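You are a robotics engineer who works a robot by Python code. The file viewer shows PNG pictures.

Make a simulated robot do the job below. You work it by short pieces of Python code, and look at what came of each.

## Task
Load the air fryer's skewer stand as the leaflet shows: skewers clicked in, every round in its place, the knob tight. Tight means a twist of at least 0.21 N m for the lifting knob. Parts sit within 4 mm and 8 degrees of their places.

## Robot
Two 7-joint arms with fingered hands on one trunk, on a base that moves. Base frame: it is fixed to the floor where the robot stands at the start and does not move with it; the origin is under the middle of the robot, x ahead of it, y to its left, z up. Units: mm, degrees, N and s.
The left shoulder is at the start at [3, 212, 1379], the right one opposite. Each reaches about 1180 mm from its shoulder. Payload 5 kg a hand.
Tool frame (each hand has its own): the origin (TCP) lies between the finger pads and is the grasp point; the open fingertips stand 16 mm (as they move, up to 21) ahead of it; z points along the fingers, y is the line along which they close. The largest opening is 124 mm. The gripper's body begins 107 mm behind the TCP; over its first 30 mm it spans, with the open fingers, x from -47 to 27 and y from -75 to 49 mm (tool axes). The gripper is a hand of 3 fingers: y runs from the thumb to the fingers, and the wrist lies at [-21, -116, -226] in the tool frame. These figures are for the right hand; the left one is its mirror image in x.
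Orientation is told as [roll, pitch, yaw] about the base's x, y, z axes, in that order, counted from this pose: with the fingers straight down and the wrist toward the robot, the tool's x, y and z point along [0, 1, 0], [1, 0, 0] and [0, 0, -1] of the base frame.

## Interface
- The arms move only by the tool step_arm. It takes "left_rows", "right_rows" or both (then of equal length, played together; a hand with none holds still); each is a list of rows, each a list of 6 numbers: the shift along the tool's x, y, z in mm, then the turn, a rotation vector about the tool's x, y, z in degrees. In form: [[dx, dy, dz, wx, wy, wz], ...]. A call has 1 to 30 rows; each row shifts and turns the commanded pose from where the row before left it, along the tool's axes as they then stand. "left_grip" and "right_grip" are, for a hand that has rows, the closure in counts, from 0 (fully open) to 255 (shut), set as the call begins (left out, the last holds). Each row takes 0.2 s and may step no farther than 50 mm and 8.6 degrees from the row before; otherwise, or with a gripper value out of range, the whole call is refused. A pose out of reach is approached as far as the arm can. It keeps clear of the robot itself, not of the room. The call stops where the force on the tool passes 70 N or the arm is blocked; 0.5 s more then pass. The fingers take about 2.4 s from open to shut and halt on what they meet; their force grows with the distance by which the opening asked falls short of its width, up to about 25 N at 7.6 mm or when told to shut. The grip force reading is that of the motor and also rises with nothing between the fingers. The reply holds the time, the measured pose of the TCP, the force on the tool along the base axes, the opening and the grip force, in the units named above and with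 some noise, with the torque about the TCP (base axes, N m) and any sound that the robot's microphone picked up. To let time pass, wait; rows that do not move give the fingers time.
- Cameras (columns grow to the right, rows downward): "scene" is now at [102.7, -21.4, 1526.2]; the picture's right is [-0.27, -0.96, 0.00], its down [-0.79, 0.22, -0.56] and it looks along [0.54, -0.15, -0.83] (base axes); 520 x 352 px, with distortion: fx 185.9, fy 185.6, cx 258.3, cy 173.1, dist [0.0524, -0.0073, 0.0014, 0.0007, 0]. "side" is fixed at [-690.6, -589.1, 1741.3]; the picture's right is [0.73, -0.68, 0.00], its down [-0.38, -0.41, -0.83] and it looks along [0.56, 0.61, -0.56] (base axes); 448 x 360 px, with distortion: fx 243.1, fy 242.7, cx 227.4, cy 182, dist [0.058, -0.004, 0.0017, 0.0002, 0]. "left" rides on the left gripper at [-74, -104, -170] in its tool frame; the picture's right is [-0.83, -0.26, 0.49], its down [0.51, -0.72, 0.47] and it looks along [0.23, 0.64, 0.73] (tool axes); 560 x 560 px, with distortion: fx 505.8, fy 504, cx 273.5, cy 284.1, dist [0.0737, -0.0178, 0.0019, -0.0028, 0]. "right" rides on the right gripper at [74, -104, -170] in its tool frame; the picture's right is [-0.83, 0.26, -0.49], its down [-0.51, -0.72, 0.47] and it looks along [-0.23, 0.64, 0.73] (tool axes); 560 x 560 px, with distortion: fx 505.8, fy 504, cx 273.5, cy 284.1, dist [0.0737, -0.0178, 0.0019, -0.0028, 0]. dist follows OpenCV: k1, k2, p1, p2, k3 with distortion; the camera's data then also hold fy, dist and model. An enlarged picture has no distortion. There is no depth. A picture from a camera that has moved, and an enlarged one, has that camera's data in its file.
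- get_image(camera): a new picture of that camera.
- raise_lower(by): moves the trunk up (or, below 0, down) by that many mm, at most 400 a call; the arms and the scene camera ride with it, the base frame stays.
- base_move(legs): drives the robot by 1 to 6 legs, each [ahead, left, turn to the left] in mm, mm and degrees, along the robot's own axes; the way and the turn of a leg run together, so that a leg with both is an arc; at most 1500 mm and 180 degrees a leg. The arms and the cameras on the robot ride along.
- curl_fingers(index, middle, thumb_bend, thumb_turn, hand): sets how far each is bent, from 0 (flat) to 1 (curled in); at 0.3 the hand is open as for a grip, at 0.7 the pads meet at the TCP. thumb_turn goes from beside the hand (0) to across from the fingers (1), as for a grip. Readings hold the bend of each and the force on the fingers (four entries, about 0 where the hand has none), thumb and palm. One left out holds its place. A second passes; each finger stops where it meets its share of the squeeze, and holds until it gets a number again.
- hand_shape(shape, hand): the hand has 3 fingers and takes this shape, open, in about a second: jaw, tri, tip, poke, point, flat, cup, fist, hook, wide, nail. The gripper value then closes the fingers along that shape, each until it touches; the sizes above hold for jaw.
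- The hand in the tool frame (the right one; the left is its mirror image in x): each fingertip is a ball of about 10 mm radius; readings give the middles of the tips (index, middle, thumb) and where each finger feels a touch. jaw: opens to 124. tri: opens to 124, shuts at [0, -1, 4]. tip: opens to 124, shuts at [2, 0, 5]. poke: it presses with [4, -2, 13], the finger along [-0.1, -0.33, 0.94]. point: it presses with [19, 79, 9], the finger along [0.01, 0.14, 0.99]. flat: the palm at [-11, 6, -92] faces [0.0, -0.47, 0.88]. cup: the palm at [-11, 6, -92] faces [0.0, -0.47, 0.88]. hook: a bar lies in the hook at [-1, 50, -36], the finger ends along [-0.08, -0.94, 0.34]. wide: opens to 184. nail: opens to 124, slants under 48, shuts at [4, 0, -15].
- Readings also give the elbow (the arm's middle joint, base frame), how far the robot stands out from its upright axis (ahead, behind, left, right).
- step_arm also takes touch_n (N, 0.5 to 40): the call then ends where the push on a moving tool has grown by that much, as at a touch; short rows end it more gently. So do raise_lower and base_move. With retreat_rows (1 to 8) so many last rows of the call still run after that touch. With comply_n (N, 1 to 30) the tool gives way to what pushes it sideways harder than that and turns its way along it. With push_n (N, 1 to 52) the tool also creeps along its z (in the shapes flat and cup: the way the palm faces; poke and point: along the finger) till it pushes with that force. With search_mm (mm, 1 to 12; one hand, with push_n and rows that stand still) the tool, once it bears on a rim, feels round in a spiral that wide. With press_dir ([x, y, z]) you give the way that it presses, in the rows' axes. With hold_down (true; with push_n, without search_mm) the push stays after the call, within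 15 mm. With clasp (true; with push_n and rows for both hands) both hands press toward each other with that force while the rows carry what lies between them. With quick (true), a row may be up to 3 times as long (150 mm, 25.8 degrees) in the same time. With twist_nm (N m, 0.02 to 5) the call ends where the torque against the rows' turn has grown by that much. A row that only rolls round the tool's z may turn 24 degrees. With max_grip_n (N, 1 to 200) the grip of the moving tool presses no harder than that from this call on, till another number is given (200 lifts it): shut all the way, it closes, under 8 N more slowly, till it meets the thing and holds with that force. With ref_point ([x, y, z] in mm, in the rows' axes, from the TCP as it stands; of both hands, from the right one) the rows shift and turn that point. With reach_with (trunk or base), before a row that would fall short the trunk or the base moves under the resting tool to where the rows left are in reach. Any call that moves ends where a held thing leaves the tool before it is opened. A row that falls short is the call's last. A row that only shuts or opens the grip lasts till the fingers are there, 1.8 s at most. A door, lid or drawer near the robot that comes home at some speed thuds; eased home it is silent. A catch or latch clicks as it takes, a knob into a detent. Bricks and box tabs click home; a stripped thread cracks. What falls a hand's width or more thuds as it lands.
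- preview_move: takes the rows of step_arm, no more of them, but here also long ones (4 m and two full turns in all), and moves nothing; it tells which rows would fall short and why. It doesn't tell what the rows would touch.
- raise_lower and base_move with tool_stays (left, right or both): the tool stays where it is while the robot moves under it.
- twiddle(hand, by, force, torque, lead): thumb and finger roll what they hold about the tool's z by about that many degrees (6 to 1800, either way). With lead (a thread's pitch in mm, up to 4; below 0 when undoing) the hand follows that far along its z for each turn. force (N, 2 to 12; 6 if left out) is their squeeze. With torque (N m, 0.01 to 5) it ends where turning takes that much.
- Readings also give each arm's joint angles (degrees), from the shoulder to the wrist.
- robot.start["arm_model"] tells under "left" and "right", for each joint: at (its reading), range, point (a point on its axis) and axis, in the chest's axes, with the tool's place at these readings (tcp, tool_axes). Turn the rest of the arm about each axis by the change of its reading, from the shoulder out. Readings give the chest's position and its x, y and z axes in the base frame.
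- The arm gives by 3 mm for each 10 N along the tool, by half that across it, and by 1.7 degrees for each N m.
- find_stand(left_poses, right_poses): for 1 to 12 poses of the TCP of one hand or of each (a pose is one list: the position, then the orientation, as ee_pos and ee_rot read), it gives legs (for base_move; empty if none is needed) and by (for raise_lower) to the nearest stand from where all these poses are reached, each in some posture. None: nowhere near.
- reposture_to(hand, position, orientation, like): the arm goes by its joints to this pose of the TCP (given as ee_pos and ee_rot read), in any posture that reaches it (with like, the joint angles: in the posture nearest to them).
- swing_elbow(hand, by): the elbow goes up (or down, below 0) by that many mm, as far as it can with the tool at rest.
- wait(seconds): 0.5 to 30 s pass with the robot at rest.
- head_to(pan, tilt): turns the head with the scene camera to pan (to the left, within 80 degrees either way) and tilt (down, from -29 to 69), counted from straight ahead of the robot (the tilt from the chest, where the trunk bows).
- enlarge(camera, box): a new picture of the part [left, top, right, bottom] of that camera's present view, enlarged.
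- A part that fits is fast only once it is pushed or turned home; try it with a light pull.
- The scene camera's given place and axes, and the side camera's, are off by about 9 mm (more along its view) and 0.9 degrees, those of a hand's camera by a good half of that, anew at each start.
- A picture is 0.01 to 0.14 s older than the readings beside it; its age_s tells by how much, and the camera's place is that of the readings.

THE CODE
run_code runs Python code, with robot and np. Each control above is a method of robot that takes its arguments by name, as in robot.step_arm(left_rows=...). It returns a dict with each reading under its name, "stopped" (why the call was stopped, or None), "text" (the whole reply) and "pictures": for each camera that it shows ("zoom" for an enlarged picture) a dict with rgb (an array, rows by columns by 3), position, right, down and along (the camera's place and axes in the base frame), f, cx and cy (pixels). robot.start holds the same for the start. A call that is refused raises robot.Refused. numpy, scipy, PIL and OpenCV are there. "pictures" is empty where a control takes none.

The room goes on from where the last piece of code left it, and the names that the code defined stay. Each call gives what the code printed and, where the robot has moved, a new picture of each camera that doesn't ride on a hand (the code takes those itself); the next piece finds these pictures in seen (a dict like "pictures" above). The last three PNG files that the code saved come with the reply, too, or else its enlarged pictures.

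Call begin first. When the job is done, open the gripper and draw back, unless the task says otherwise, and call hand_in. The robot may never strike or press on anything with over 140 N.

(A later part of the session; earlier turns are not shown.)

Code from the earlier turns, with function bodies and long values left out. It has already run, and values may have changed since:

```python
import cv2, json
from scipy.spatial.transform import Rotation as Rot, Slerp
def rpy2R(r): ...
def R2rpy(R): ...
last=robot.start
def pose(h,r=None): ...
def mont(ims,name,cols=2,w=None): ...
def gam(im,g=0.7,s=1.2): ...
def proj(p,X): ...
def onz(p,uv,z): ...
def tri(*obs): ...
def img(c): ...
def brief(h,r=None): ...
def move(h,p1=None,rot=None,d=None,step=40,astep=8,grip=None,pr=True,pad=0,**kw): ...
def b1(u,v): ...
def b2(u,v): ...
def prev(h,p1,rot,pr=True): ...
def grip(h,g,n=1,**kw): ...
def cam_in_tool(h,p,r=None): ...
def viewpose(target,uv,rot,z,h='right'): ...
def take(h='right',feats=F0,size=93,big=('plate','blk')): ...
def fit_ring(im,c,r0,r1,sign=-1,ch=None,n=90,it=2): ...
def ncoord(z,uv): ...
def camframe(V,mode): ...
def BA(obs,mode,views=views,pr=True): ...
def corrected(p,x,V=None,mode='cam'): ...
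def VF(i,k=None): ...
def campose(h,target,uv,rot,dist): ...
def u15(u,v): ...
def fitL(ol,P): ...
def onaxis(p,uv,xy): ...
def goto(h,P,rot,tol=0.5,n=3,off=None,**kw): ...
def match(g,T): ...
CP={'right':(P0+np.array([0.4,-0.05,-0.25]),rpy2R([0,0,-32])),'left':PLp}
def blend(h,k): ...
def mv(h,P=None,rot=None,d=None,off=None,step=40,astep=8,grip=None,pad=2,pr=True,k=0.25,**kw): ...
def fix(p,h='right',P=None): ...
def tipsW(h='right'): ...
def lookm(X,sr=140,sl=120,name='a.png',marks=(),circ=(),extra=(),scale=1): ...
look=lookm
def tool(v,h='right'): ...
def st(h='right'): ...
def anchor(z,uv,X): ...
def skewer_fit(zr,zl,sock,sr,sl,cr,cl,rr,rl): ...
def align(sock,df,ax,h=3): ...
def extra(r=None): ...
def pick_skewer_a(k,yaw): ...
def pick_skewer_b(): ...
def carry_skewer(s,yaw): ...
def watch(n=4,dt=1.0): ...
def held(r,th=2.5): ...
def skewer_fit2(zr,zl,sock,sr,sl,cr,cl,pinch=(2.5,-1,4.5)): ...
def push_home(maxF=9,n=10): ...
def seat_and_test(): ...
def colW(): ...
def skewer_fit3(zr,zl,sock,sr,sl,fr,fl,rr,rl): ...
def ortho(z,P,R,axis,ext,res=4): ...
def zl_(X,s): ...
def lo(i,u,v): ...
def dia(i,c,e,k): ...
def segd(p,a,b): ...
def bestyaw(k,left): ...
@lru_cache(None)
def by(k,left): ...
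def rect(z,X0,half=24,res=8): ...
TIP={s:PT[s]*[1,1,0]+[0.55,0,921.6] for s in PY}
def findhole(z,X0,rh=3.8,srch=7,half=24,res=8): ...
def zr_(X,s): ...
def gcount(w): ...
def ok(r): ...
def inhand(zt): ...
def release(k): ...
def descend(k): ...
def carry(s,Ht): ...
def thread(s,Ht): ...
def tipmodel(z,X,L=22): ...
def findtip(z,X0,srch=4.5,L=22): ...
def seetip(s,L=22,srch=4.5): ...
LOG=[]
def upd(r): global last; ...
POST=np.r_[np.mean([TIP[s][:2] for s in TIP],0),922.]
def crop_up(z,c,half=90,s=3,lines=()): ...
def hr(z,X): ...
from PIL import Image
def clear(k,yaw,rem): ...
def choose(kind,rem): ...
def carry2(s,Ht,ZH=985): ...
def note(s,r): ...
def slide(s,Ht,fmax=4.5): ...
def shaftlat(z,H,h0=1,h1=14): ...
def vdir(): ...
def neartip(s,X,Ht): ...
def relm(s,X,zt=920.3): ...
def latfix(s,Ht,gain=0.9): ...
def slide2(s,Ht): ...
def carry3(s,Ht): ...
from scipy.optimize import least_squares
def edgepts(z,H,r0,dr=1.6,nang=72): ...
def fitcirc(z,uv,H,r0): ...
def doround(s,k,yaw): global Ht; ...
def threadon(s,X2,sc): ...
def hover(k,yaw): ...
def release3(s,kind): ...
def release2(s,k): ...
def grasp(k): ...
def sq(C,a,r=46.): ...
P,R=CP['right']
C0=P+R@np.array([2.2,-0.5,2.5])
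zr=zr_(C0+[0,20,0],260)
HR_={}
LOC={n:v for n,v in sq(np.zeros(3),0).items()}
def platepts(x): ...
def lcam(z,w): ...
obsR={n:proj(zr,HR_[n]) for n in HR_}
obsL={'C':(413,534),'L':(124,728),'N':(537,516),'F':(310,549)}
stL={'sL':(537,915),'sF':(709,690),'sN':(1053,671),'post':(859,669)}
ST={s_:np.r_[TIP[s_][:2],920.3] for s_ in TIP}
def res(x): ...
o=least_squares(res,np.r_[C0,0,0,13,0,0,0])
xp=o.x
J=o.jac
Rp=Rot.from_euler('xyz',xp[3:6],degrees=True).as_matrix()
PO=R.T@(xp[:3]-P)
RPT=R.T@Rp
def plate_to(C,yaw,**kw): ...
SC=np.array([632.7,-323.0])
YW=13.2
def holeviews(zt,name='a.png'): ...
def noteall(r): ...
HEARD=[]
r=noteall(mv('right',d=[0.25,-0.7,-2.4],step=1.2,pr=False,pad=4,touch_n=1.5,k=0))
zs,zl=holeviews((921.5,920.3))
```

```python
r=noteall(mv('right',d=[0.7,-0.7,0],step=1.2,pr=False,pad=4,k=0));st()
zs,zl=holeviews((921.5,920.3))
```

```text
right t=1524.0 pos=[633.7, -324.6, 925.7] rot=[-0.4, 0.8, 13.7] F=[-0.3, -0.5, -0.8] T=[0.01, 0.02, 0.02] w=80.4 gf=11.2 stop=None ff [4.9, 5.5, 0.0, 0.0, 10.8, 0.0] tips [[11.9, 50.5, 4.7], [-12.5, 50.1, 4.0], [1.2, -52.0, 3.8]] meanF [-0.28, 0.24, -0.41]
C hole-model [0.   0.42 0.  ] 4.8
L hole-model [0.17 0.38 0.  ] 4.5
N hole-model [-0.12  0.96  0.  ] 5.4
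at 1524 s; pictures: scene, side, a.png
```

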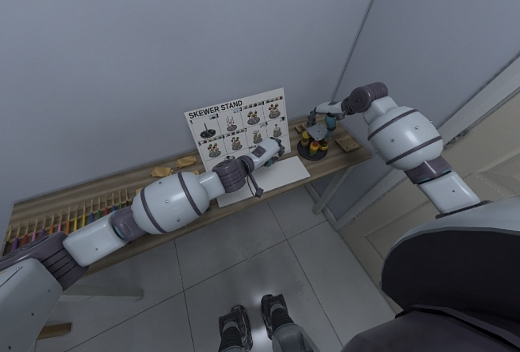

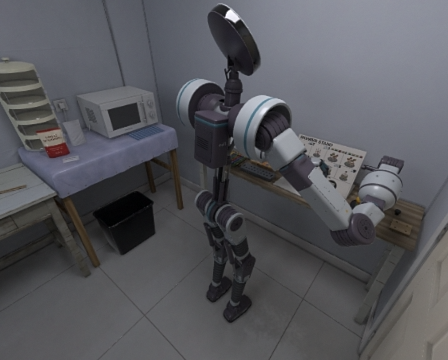

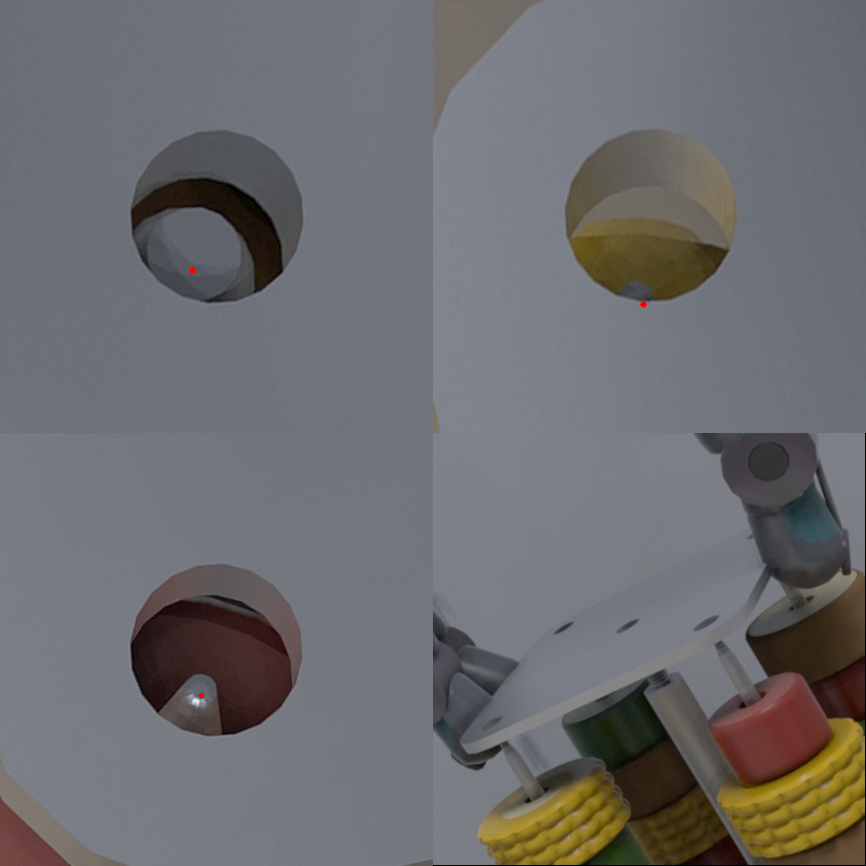

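```python
for i in range(5):
    r=noteall(mv('right',d=[0,0,-1.2],step=1.2,pr=False,pad=3,k=0));F=r['right_mean force'];print(r['right_ee_pos'],F,r['right_finger forces'],r.get('heard'))
    if r['stopped'] or F[2]>0.6 or r.get('heard'):break
zs,zl=holeviews((921.5,920.3))
```

```text
[634.0, -325.4, 924.6] [0.27, -0.29, -0.34] [5.3, 5.9, 0.0, 0.0, 11.4, 0.0] None
[634.3, -323.9, 923.8] [0.0, -0.26, -0.52] [4.7, 5.9, 0.0, 0.0, 10.7, 0.1] None
[633.8, -325.3, 923.3] [-0.1, 0.35, -0.42] [4.7, 5.8, 0.0, 0.0, 10.7, 0.0] None
[634.0, -325.3, 920.3] [-0.09, 0.07, -0.48] [4.8, 5.8, 0.0, 0.0, 10.7, 0.1] None
[634.1, -325.4, 920.3] [0.37, 0.21, -0.61] [4.9, 5.7, 0.1, 0.1, 10.8, 0.1] None
C hole-model [ 0.38 -0.25  0.  ] 2.2
L hole-model [0.   0.17 0.  ] 4.9
N hole-model [-0.12  0.21  0.  ] 5.7
at 1530 s; pictures: scene, side, a.png
```

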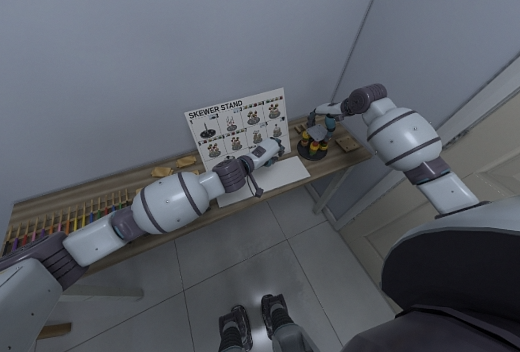

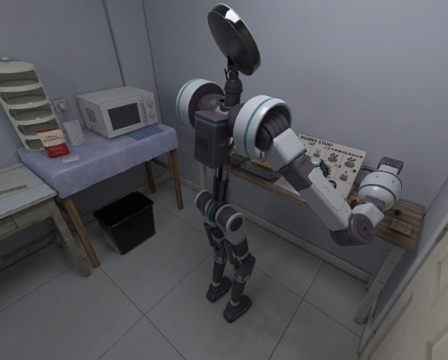

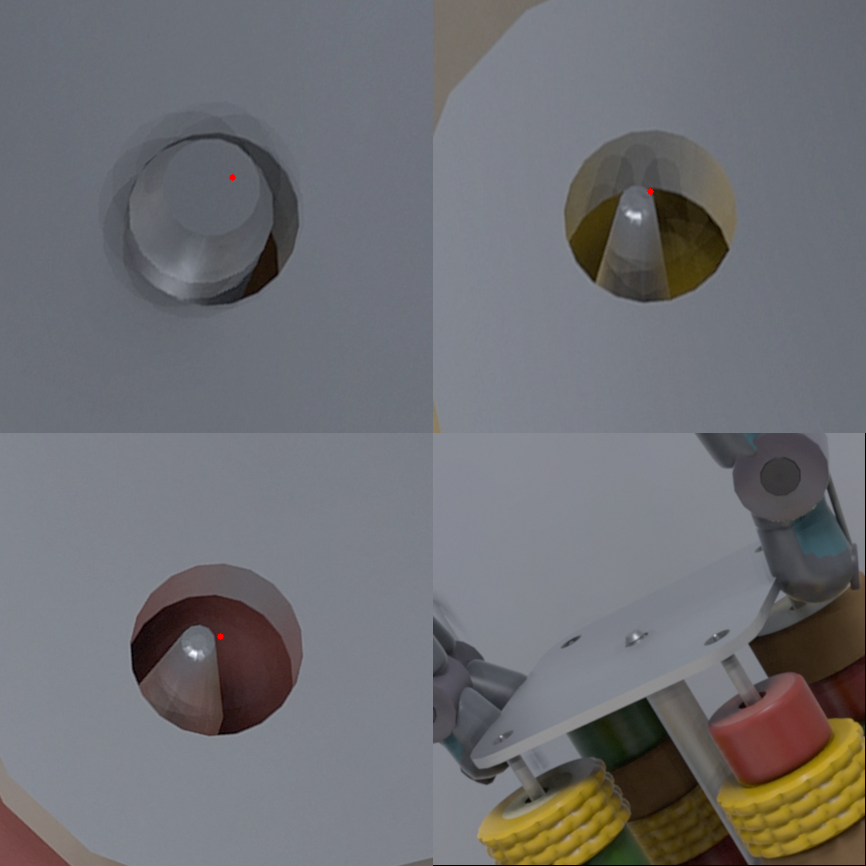

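```python
r=noteall(mv('right',d=[-0.2,0.55,-0.5],step=1.2,pr=False,pad=3,k=0))
for i in range(3):
    r=noteall(mv('right',d=[0,0,-1.2],step=1.2,pr=False,pad=3,k=0));F=r['right_mean force'];print(r['right_ee_pos'],F,r['right_finger forces'],r.get('heard'))
    if r['stopped'] or F[2]>0.6 or r.get('heard'):break
zs,zl=holeviews((921.5,920.3))
```

```text
[634.5, -324.3, 919.0] [0.32, 0.28, -1.02] [4.9, 6.0, 0.0, 0.0, 11.0, 0.0] None
[634.2, -324.5, 918.7] [-0.23, 0.33, -0.62] [4.9, 5.9, 0.1, 0.0, 11.0, 0.1] None
[634.1, -324.1, 917.0] [0.1, -0.11, -0.87] [4.9, 5.9, 0.1, 0.1, 11.1, 0.1] None
C hole-model [-0.04  0.17  0.  ] 2.0
L hole-model [0.12 0.17 0.  ] 4.7
N hole-model [-0.04  0.33  0.  ] 5.6
at 1534 s; pictures: scene, side, a.png
```

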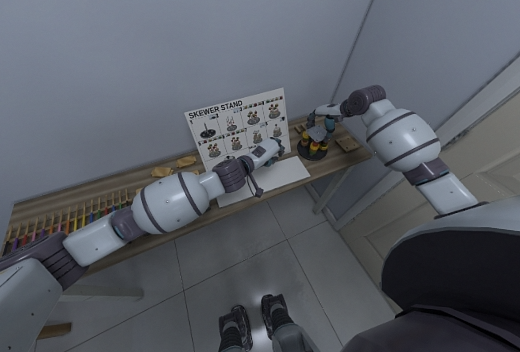

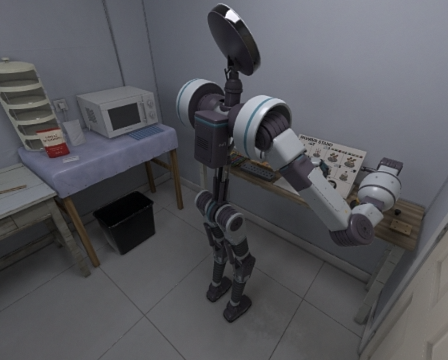

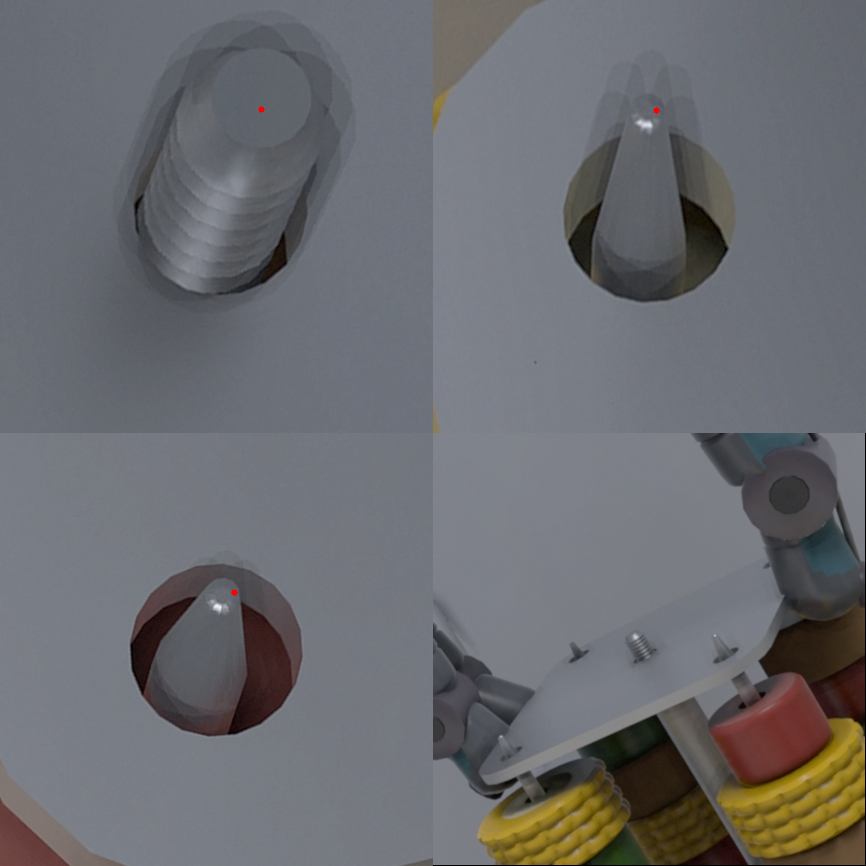

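```python
for i in range(9):
    r=noteall(mv('right',d=[0,0.03,-0.9],step=1.2,pr=False,pad=3,k=0));F=r['right_mean force'];print(round((CP['right'][0]+CP['right'][1]@PO)[2],1),r['right_ee_pos'],F,r['right_finger forces'],r.get('right_touch'),r.get('heard'))
    if r['stopped'] or F[2]>0.3 or r.get('heard'):break
zs,zl=holeviews((921.5,920.3));mont([gam(zl['rgb']),gam(zr_(np.r_[SC,909],400)['rgb'])],'b.png')
```

```text
914.1 [634.2, -324.1, 916.8] [-0.22, 0.04, -0.57] [4.9, 6.0, 0.1, 0.1, 11.0, 0.0] [[12.0, 43.0, 3.0], [-12.6, 42.1, 3.9], [0.0, -43.0, 3.2]] None
913.2 [633.2, -324.6, 915.5] [0.12, 0.25, -0.58] [4.8, 5.9, 0.0, 0.0, 11.0, 0.1] [[12.1, 43.6, 3.1], [-12.0, 41.9, 3.1], [-0.3, -42.8, 3.4]] None
912.3 [634.9, -325.0, 913.7] [0.02, 0.36, -0.64] [5.0, 5.9, 0.0, 0.0, 11.0, 0.1] [[12.3, 42.7, 2.9], [-12.0, 42.1, 2.9], [0.0, -42.9, 3.9]] None
911.4 [634.7, -323.8, 913.0] [-0.34, 0.11, -0.65] [4.8, 5.7, 0.0, 0.0, 11.2, 0.0] [[11.9, 42.6, 2.7], [-11.7, 41.6, 2.9], [0.1, -43.9, 3.2]] None
910.5 [633.8, -324.4, 912.7] [-0.19, -0.06, -0.26] [4.8, 5.8, 0.0, 0.0, 11.0, 0.1] [[11.5, 42.6, 2.8], [-11.8, 42.2, 3.2], [-0.5, -42.7, 3.1]] None
909.6 [634.9, -325.3, 910.9] [0.35, 0.11, -0.65] [4.8, 5.9, 0.1, 0.0, 11.0, 0.0] [[12.5, 42.4, 3.2], [-11.5, 41.6, 3.0], [0.2, -43.2, 3.0]] None
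908.7 [634.6, -325.2, 910.6] [0.0, 0.22, -0.49] [4.8, 5.7, 0.0, 0.1, 11.1, 0.1] [[12.2, 43.7, 3.2], [-12.1, 42.3, 3.0], [0.2, -43.1, 2.6]] None
  >> heard: pop, pop
907.8 [632.1, -324.2, 908.9] [-3.01, -1.03, -1.38] [3.9, 1.6, 0.0, 0.1, 9.5, 0.0] [[12.9, 44.0, -5.6], [-16.3, 42.0, -1.2], [-1.2, -40.7, 1.4]] pop, pop
C hole-model [1.96 0.42 0.  ] 1.1
L hole-model [ 1.75 -1.25  0.  ] 0.8
N hole-model [0.71 0.58 0.  ] 4.1
at 1541 s; pictures: scene, side, a.png, b.png
```

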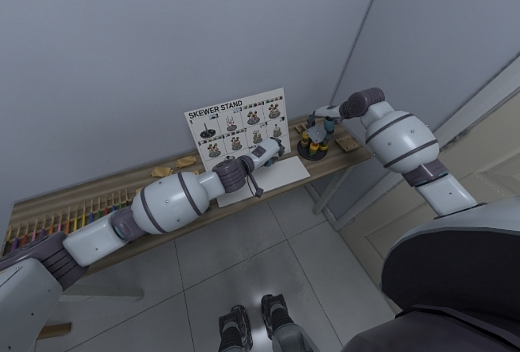

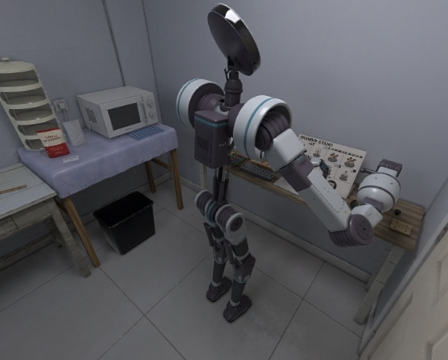

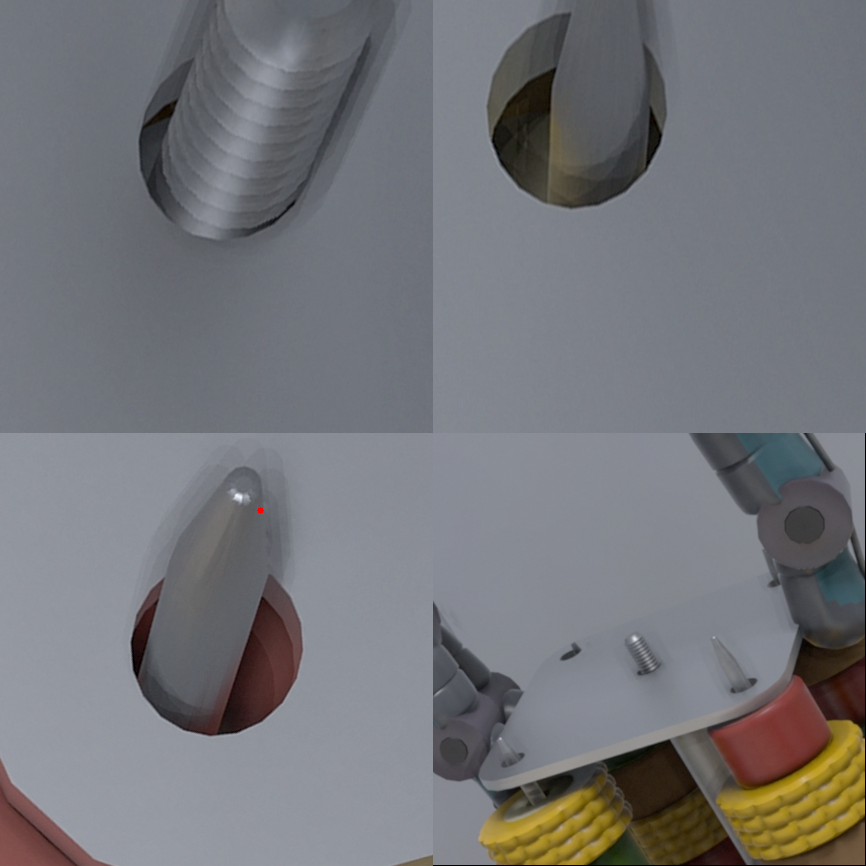

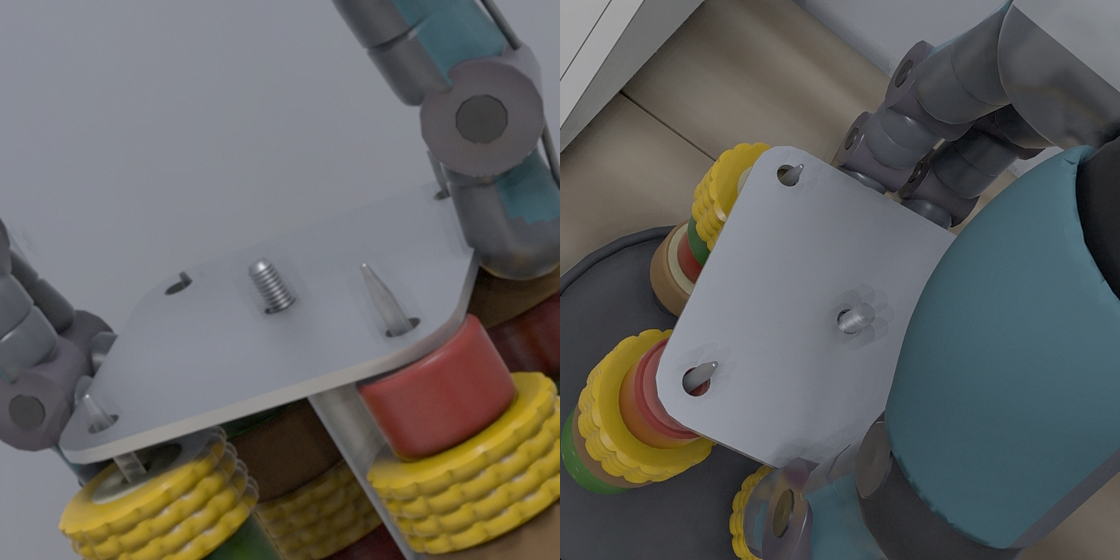

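```python
print(last['right_grip_width'],last['right_fingertips'])
r=noteall(grip('right',gcount(last['right_grip_width']+3.5),n=4));st();print(r.get('heard'),r.get('right_touch'))
zl=zl_(np.r_[SC,912],130);mont([gam(zl['rgb']),gam(zr_(np.r_[SC,909],400)['rgb'])],'a.png')
```

```text
75.1 [[12.4, 48.3, 4.6], [-13.6, 44.2, 3.4], [0.6, -49.0, 4.2]]
right t=1544.7 pos=[636.2, -325.3, 921.6] rot=[-0.4, 0.8, 13.7] F=[0.2, -0.2, -0.2] T=[-0.01, 0.03, 0.01] w=78.5 gf=0.1 stop=None ff [0.1, 0.5, 0.0, 0.1, 0.0, 0.0] tips [[11.6, 48.8, 5.2], [-12.0, 47.2, 3.4], [-0.6, -51.1, 2.6]] meanF [-0.52, 0.04, -0.48]
pop [None, [-12.4, 38.9, -2.0], None]
at 1545 s; pictures: scene, side, a.png
```

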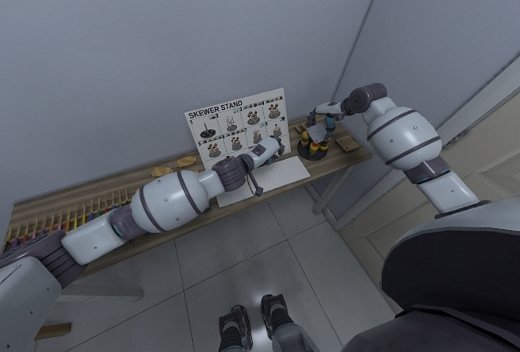

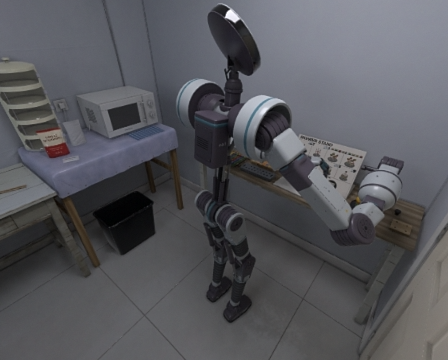

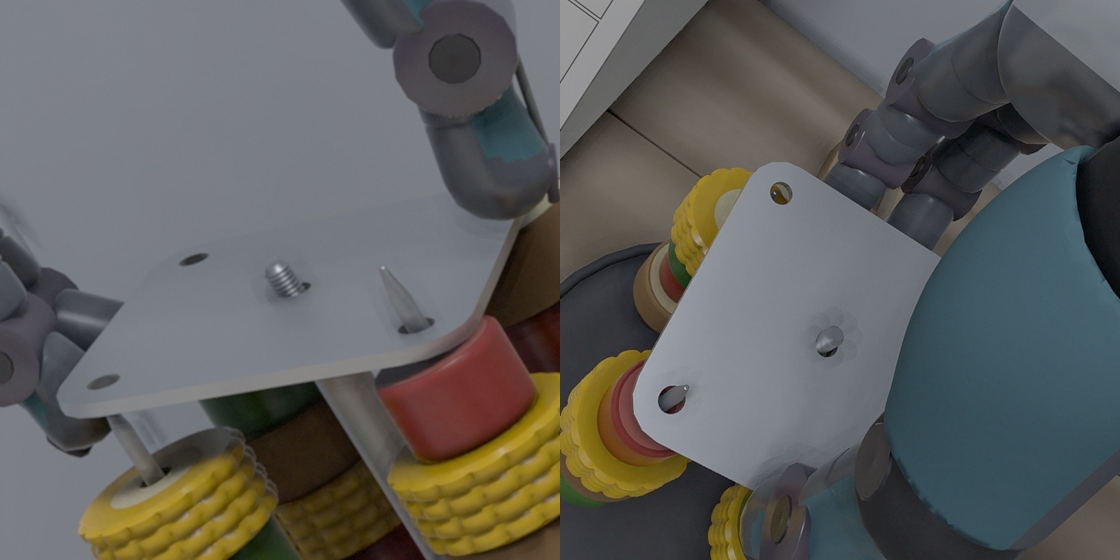

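```python
for q in LOG[-3:]:print(q['t'],q['right_ee_pos'],q['left_ee_pos'],q['left_ee_rot'],q['chest position'],q['robot x, y, heading'],q['right_joint angles'],q['right_elbow'],q['stopped'])
print(last['text'])
print(CP['right'][0])
a=zl_(np.r_[SC,870],260);b=zl_(np.r_[TIP['sL'][:2],915],93)
mont([gam(a['rgb']),gam(b['rgb'])],'a.png')
```

```text
1540.1 [634.6, -325.2, 910.6] [534.7, -83.1, 945.9] [-0.3, -38.3, -55.8] [-19.5, 149.0, 1383.2] [0.4, 150.9, -0.1] [16.5, 47.4, -4.5, 98.1, 51.4, -66.3, -4.9] [92.8, -412.8, 1066.3] None
1541.0 [632.1, -324.2, 908.9] [534.4, -83.3, 946.2] [-0.5, -38.5, -55.9] [-19.9, 148.9, 1383.2] [0.4, 150.9, -0.1] [16.3, 47.3, -4.5, 98.1, 51.4, -66.2, -5.0] [92.9, -412.3, 1063.5] None
1544.7 [636.2, -325.3, 921.6] [536.4, -84.2, 952.2] [0.4, -38.6, -56.4] [-19.6, 149.0, 1383.2] [0.4, 151.0, -0.1] [17.2, 47.8, -4.4, 98.6, 51.8, -67.3, -4.5] [98.2, -419.4, 1071.1] None
t: 1544.7
left_ee_pos: [536.4, -84.2, 952.2]
left_ee_rot: [0.4, -38.6, -56.4]
left_wrist_force: [-0.6, 0.3, -0.2]
left_mean force: [-0.04, 0.04, 0.05]
left_wrist_torque: [0.02, -0.02, 0.0]
left_grip_width: 5.0
left_finger_force: 0.0
left_shape: jaw
left_bend: [0.69, 0.69, 0.69, 1.0]
left_finger forces: [0.0, 0.0, 0.0, 0.1, 0.0, 0.1]
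left_fingertips: [[-8.1, 11.4, 5.0], [15.1, 12.1, 4.4], [-0.6, -12.7, 3.7]]
left_joint angles: [48.3, 27.0, -77.8, 110.3, -3.1, -27.5, 51.5]
left_elbow: [302.8, 546.1, 1059.9]
right_ee_pos: [636.2, -325.3, 921.6]
right_ee_rot: [-0.4, 0.8, 13.7]
right_wrist_force: [0.2, -0.2, -0.2]
right_mean force: [-0.52, 0.04, -0.48]
right_wrist_torque: [-0.01, 0.03, 0.01]
right_grip_width: 78.5
right_finger_force: 0.1
right_shape: tri
right_bend: [0.44, 0.47, 0.44, 0.99]
right_finger forces: [0.1, 0.5, 0.0, 0.1, 0.0, 0.0]
right_fingertips: [[11.6, 48.8, 5.2], [-12.0, 47.2, 3.4], [-0.6, -51.1, 2.6]]
right_touch: [-, [-12.4, 38.9, -2.0], -]
right_joint angles: [17.2, 47.8, -4.4, 98.6, 51.8, -67.3, -4.5]
right_elbow: [98.2, -419.4, 1071.1]
right joints allow a turn about the tool's z of: [120.0, -170.0]
trunk travel left (down, up): [-566.0, -2.0]
robot x, y, heading: [0.4, 151.0, -0.1]
stands out: [728.0, 260.0, 476.0, 651.0]
chest position: [-19.6, 149.0, 1383.2]
chest axes: [[0.9942, -0.0005, -0.1078], [0.0005, 1.0, 0.0], [0.1078, -0.0001, 0.9942]]
head pan, tilt: [-15.8, 55.6]
heard: pop
[ 634.63 -324.84  909.26]
at 1545 s; pictures: a.png
```

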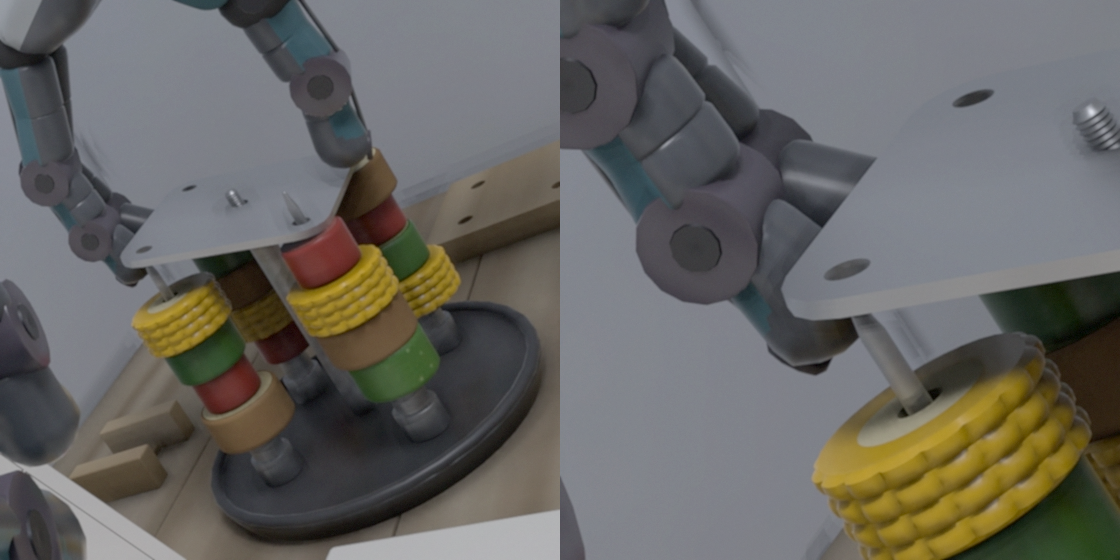

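```python
for i in range(3):
    r=noteall(upd(robot.step_arm(right_rows=[[0.]*6]*3)));print(r['t'],r['right_ee_pos'],r['left_ee_pos'],r['right_mean force'],r['right_finger forces'],r.get('right_touch'),r.get('heard'),r['stopped'])
    if r['stopped'] or r['right_mean force'][2]>1.5:break
zl=zl_(np.r_[SC,912],130);mont([gam(zl['rgb']),gam(zr_(np.r_[SC,909],400)['rgb'])],'a.png')
```

```text
1546.4 [634.3, -327.0, 915.3] [536.5, -84.3, 952.4] [0.41, -0.03, -0.14] [0.1, 0.7, 0.1, 0.0, 0.1, 0.1] [None, [-12.6, 40.9, -4.6], None] None None
1547.2 [634.1, -327.0, 915.3] [536.5, -84.2, 952.4] [0.29, 0.16, -0.48] [0.0, 0.6, 0.0, 0.0, 0.0, 0.0] [None, [-11.6, 41.0, -3.8], None] None None
1547.9 [634.2, -327.0, 915.2] [536.5, -84.2, 952.4] [0.29, 0.12, -0.21] [0.0, 0.5, 0.0, 0.0, 0.1, 0.0] [None, [-11.9, 41.4, -3.8], None] None None
at 1548 s; pictures: scene, side, a.png
```

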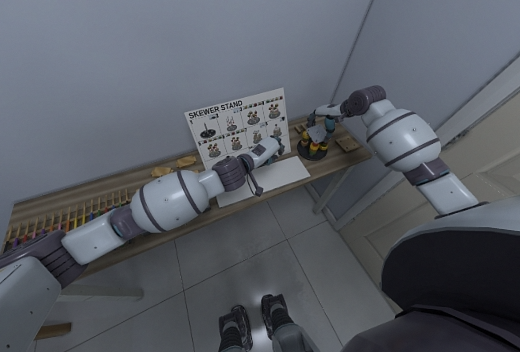

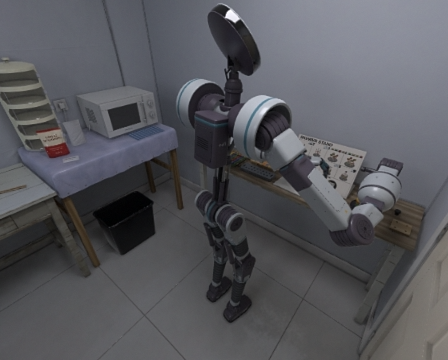

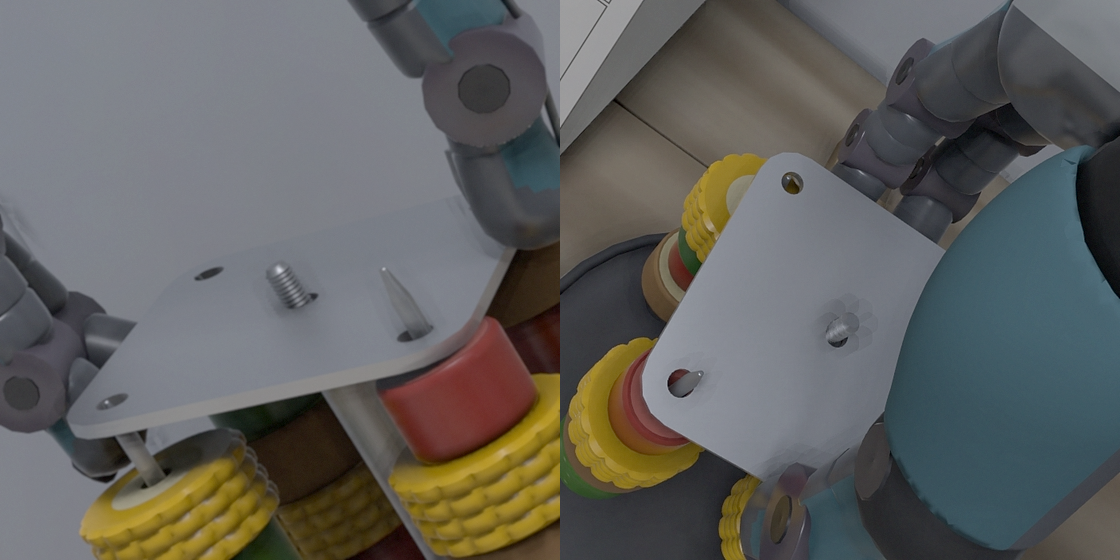

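```python
CP['right']=pose('right');CP['left']=pose('left')
a=zl_(np.r_[TIP['sF'][:2]*0.5+TIP['sL'][:2]*0.5,918],93)
r=noteall(mv('right',d=[0,0.8,-3.5],step=1,pr=False,pad=3,k=0));st();print(r.get('right_touch'),r.get('heard'))
b=zl_(np.r_[TIP['sF'][:2]*0.5+TIP['sL'][:2]*0.5,918],93)
mont([gam(a['rgb']),gam(b['rgb'])],'a.png')
```

```text
[track reset] right [-0.2  2.6 -5.6] [0. 0. 0.]
right t=1549.4 pos=[634.0, -323.6, 906.1] rot=[-0.4, 0.8, 13.7] F=[-0.7, -0.6, 0.2] T=[0.02, 0.04, 0.0] w=77.8 gf=0.0 stop=None ff [0.2, 0.0, 0.1, 0.0, 1.5, 0.1] tips [[11.6, 48.8, 5.2], [-12.1, 46.1, 4.1], [-0.6, -51.1, 2.6]] meanF [-1.15, -0.71, 0.09]
[None, None, [-1.1, -41.5, 1.5]] None
at 1549 s; pictures: scene, side, a.png
```

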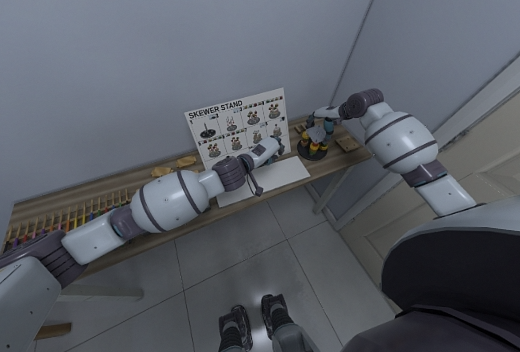

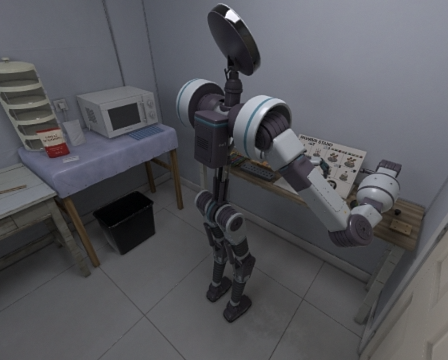

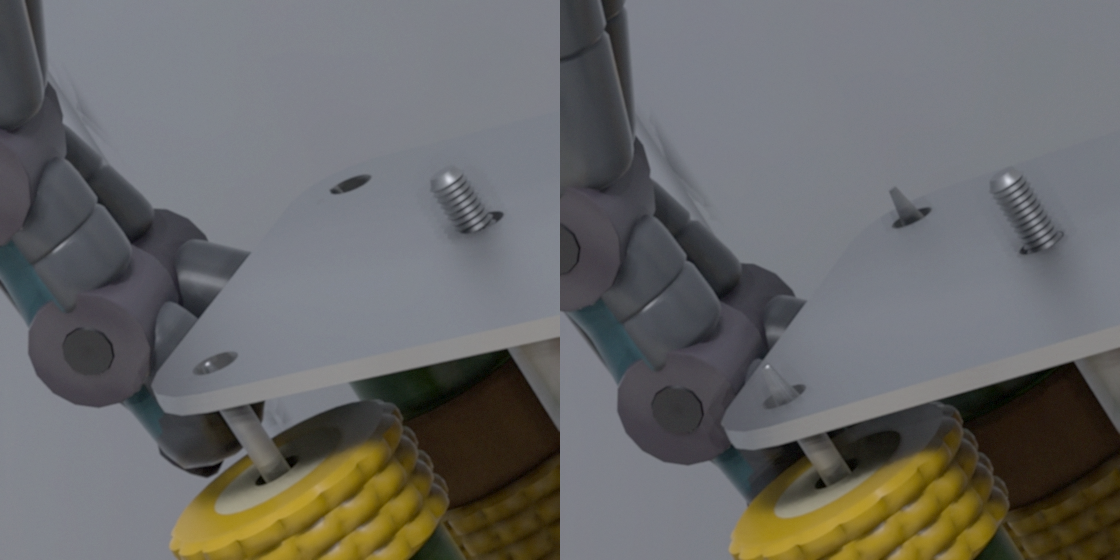

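```python
r=noteall(grip('right',gcount(97),n=5));st();print(r.get('heard'),r.get('right_touch'))
zl=zl_(np.r_[SC,912],130);mont([gam(zl['rgb']),gam(fix(img('right'))['rgb'])],'a.png')
```

```text
right t=1551.0 pos=[634.4, -323.4, 906.1] rot=[-0.4, 0.8, 13.7] F=[0.2, 0.4, -0.5] T=[0.03, -0.02, -0.01] w=95.5 gf=0.1 stop=None ff [0.0, 0.1, 0.0, 0.0, 0.1, 0.0] tips [[12.8, 57.6, 4.6], [-12.0, 58.8, 4.9], [-0.1, -58.8, 3.1]] meanF [-0.01, 0.01, 0.27]
None None
at 1551 s; pictures: scene, side, a.png
```

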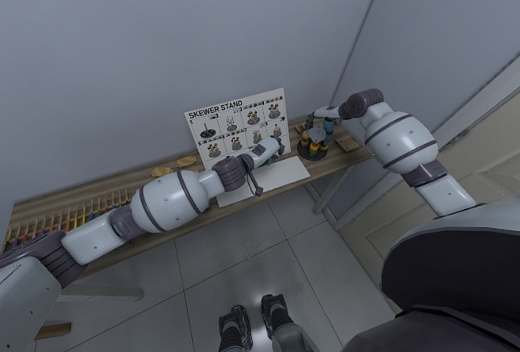

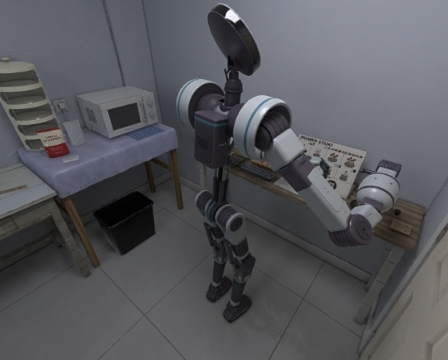

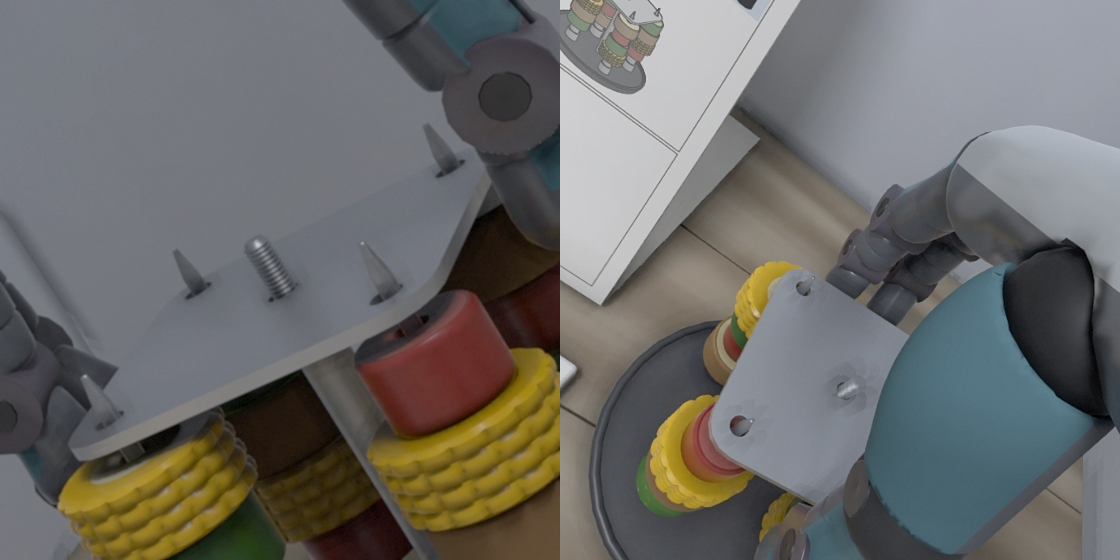

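```python
r=ok(noteall(mv('right',d=[0,0,30],step=4,pr=False,pad=0,touch_n=2.5,k=0)))
r=ok(noteall(mv('right',d=[0,0,45],step=10,pr=False,pad=2)))
r=upd(robot.hand_shape(shape='poke',hand='right'));st();print(r['right_bend'],HEARD)
upd(robot.wait(seconds=1));st();CP['left']=pose('left')
zs=look(np.r_[SC,945],sr=400,sl=260)
```

```text
right t=1556.1 pos=[633.4, -323.2, 980.3] rot=[-0.4, 0.7, 13.7] F=[0.4, -0.1, -0.4] T=[-0.01, 0.01, -0.02] w=0.0 gf=0.1 stop=None ff [0.1, 0.0, 0.0, 0.0, 0.1, 0.0] tips [[3.0, 8.2, 6.1], [-13.1, -3.4, -49.7], [13.8, -0.5, -44.4]] meanF None
[0.66, 0.9, 1.0, 0.93] [(1541.0, 'pop, pop'), (1544.7, 'pop')]
right t=1557.1 pos=[633.6, -323.0, 980.2] rot=[-0.4, 0.8, 13.7] F=[0.0, -0.8, -0.3] T=[0.05, 0.0, -0.01] w=0.0 gf=0.1 stop=None ff [0.0, 0.1, 0.0, 0.0, 0.1, 0.0] tips [[3.5, 1.2, 4.5], [-12.8, -5.4, -55.6], [8.0, -3.6, -49.3]] meanF [0.16, 0.22, -0.18]
at 1557 s; pictures: scene, side, a.png
```

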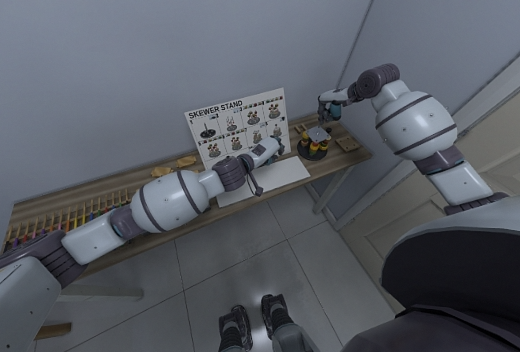

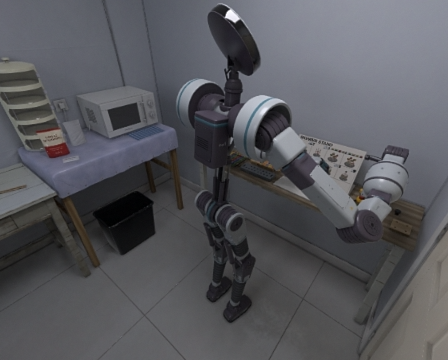

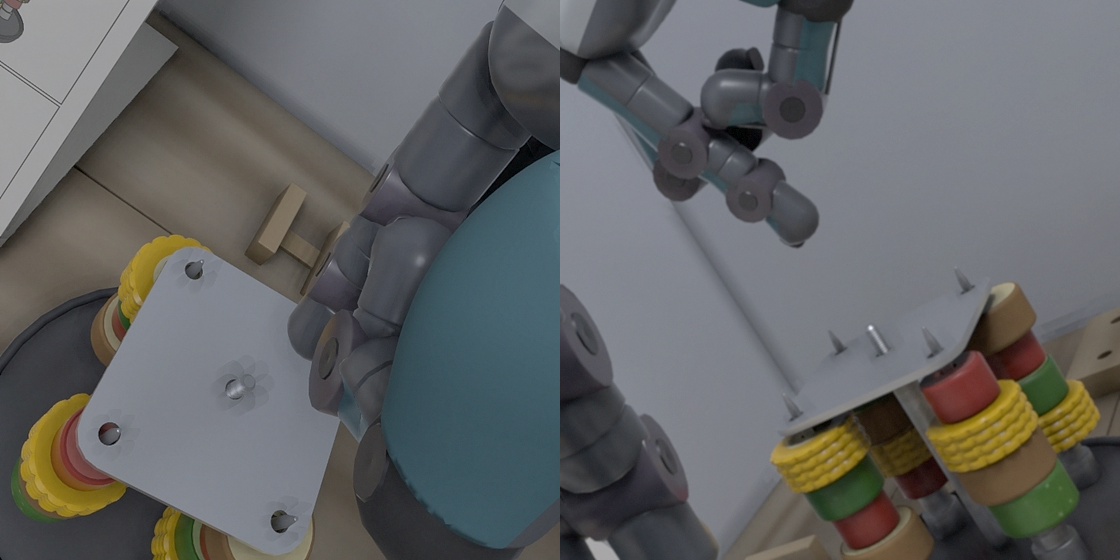

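```python
for s_ in ('sN','sL','sR'):
    X,sc,vt=findtip(zr_(TIP[s_],93),np.r_[TIP[s_][:2],920.3],L=9,srch=4);print(s_,X,X[:2]-TIP[s_][:2],round(sc,1))
FD=np.array([-0.1,-0.33,0.94]);FD/=np.linalg.norm(FD);FC=np.array([4.2,1.1,4.4])
def pokeR(yaw):
    R0=rpy2R([0,0,yaw]);d=R0@FD;ax=np.cross(d,[0,0,-1.]);return Rot.from_rotvec(ax/np.linalg.norm(ax)*np.arcsin(np.linalg.norm(ax))).as_matrix()@R0
RPK=pokeR(15);print(R2rpy(RPK))
ok(noteall(mv('right',np.r_[TIP['sN'][:2],960],RPK,off=FC,step=8,astep=3,pr=False,pad=2)))
ok(noteall(mv('right',np.r_[TIP['sN'][:2],934],off=FC,step=4,pr=False,pad=4,touch_n=2)));st()
def pokelook(s):
    P,R=CP['right'];C=P+R@FC
    return look(np.r_[TIP[s][:2],925],sr=120,sl=93,marks=[np.r_[TIP[s][:2],h] for h in np.arange(920.3,935,2)],circ=[(C,9.3)])
zs=pokelook('sN')
```

```text
sN [ 594.41 -298.05  920.3 ] [0.91 0.59] 3.8
sL [ 657.98 -283.2   920.3 ] [1.38 0.7 ] 2.9
sR [ 609.04 -362.04  920.3 ] [ 1.04 -0.04] 2.7
[  6.07 -19.24  13.97]
right t=1561.6 pos=[592.6, -303.2, 936.2] rot=[6.3, -19.3, 13.7] F=[-0.4, 0.6, 0.0] T=[0.02, 0.02, 0.0] w=0.0 gf=0.0 stop=None ff [0.1, 0.0, 0.1, 0.0, 0.1, 0.0] tips [[3.5, 1.2, 4.5], [-12.8, -5.4, -55.6], [8.0, -3.6, -49.3]] meanF [0.11, -0.36, -0.31]
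at 1562 s; pictures: scene, side, a.png
```

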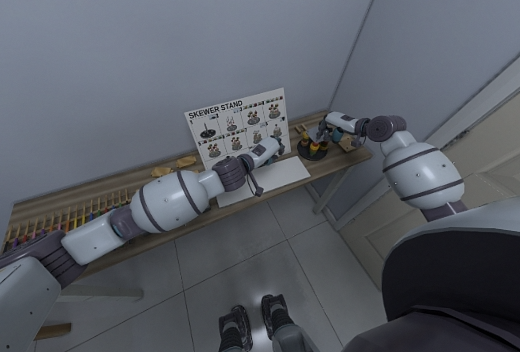

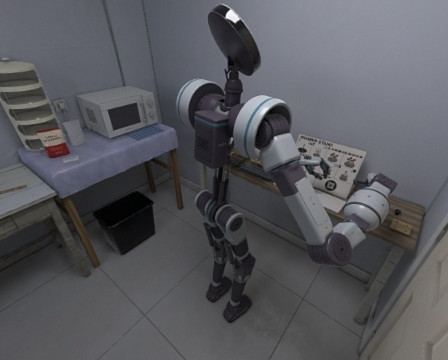

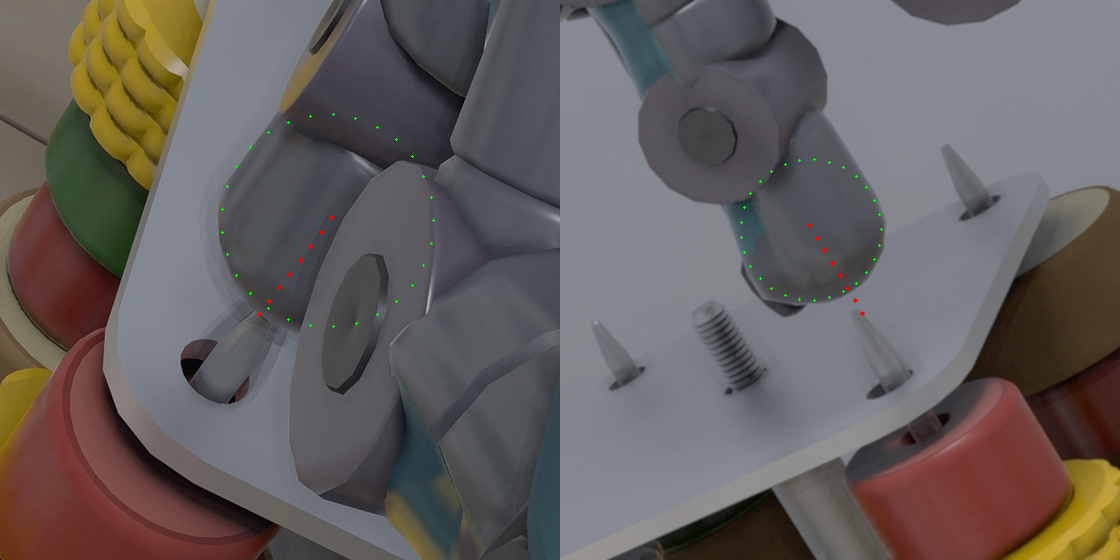

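```python
def press(s,fmax=5.0,n=14):
    F0=last['right_mean force'][2];hs=[]
    for i in range(n):
        r=noteall(mv('right',d=[0,0,-0.8],step=1,pr=False,pad=3,k=0));F=r['right_mean force'];C=CP['right'][0]+CP['right'][1]@FC
        if F[2]-F0>0.6 or r.get('heard'):print(round(C[2],1),r['right_ee_pos'],F,r['right_finger forces'][0],r.get('right_touch'),r.get('heard'))
        if r.get('heard'):hs.append(r['heard'])
        if r['stopped'] or F[2]-F0>fmax or 'snap' in str(r.get('heard')) or C[2]<923.5:break
    return hs
def liftoff():
    hs=[]
    for d in (1,1,1.5,4):
        r=noteall(mv('right',d=[0,0,d],step=1,pr=False,pad=1,k=0))
        if r.get('heard'):hs.append(r['heard'])
    r=ok(noteall(mv('right',d=[0,0,10],step=4,pr=False,pad=3)))
    if r.get('heard'):hs.append(r['heard'])
    print('lift heard',hs);return hs
ok(mv('right',d=[0.7,0.5,-1],pr=False,pad=3,k=0))
hs=press('sN');print(hs);zs=pokelook('sN')
```

```text
928.7 [591.9, -302.0, 932.4] [-0.14, 0.19, 1.52] 1.5 [[3.7, -0.2, 12.1], None, None] None
927.9 [593.2, -302.0, 930.7] [-0.22, 0.17, 3.0] 2.2 [[2.4, -0.1, 10.6], None, None] None
927.1 [595.1, -300.9, 930.9] [3.15, 0.08, 3.38] 7.7 [[2.0, -3.1, 11.1], None, None] None
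  >> heard: pop
926.3 [592.6, -302.1, 930.0] [0.38, 0.1, 0.4] 0.9 [[4.0, 6.2, 12.1], None, None] pop
['pop']
at 1576 s; pictures: scene, side, a.png
```

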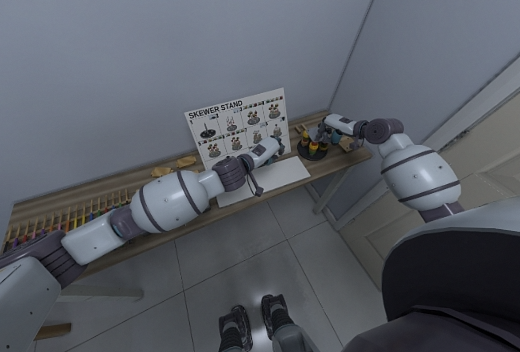

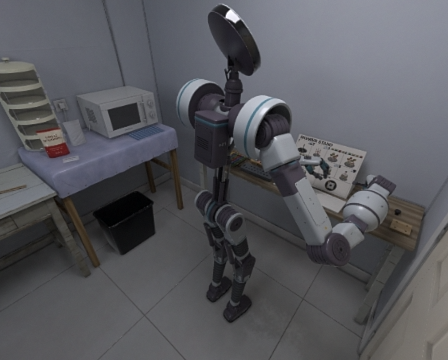

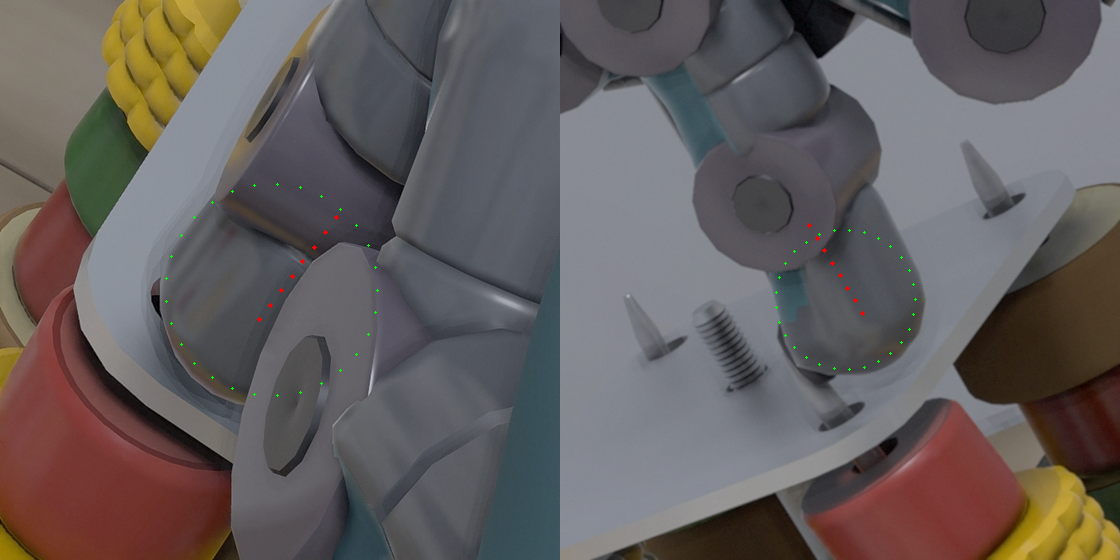

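```python
hs=liftoff()
ok(noteall(mv('right',[625,-335,975],[0,0,13.3],step=8,astep=3,pr=False,pad=3)))
a=zl_(np.r_[SC,870],200);z=zr_(np.r_[SC,905],300)
mont([gam(a['rgb']),gam(z['rgb'])],'a.png');Image.fromarray(gam(rect(z,np.r_[SC,909],60,8))).save('b.png')
```

```text
lift heard []
at 1582 s; pictures: scene, side, a.png, b.png
```

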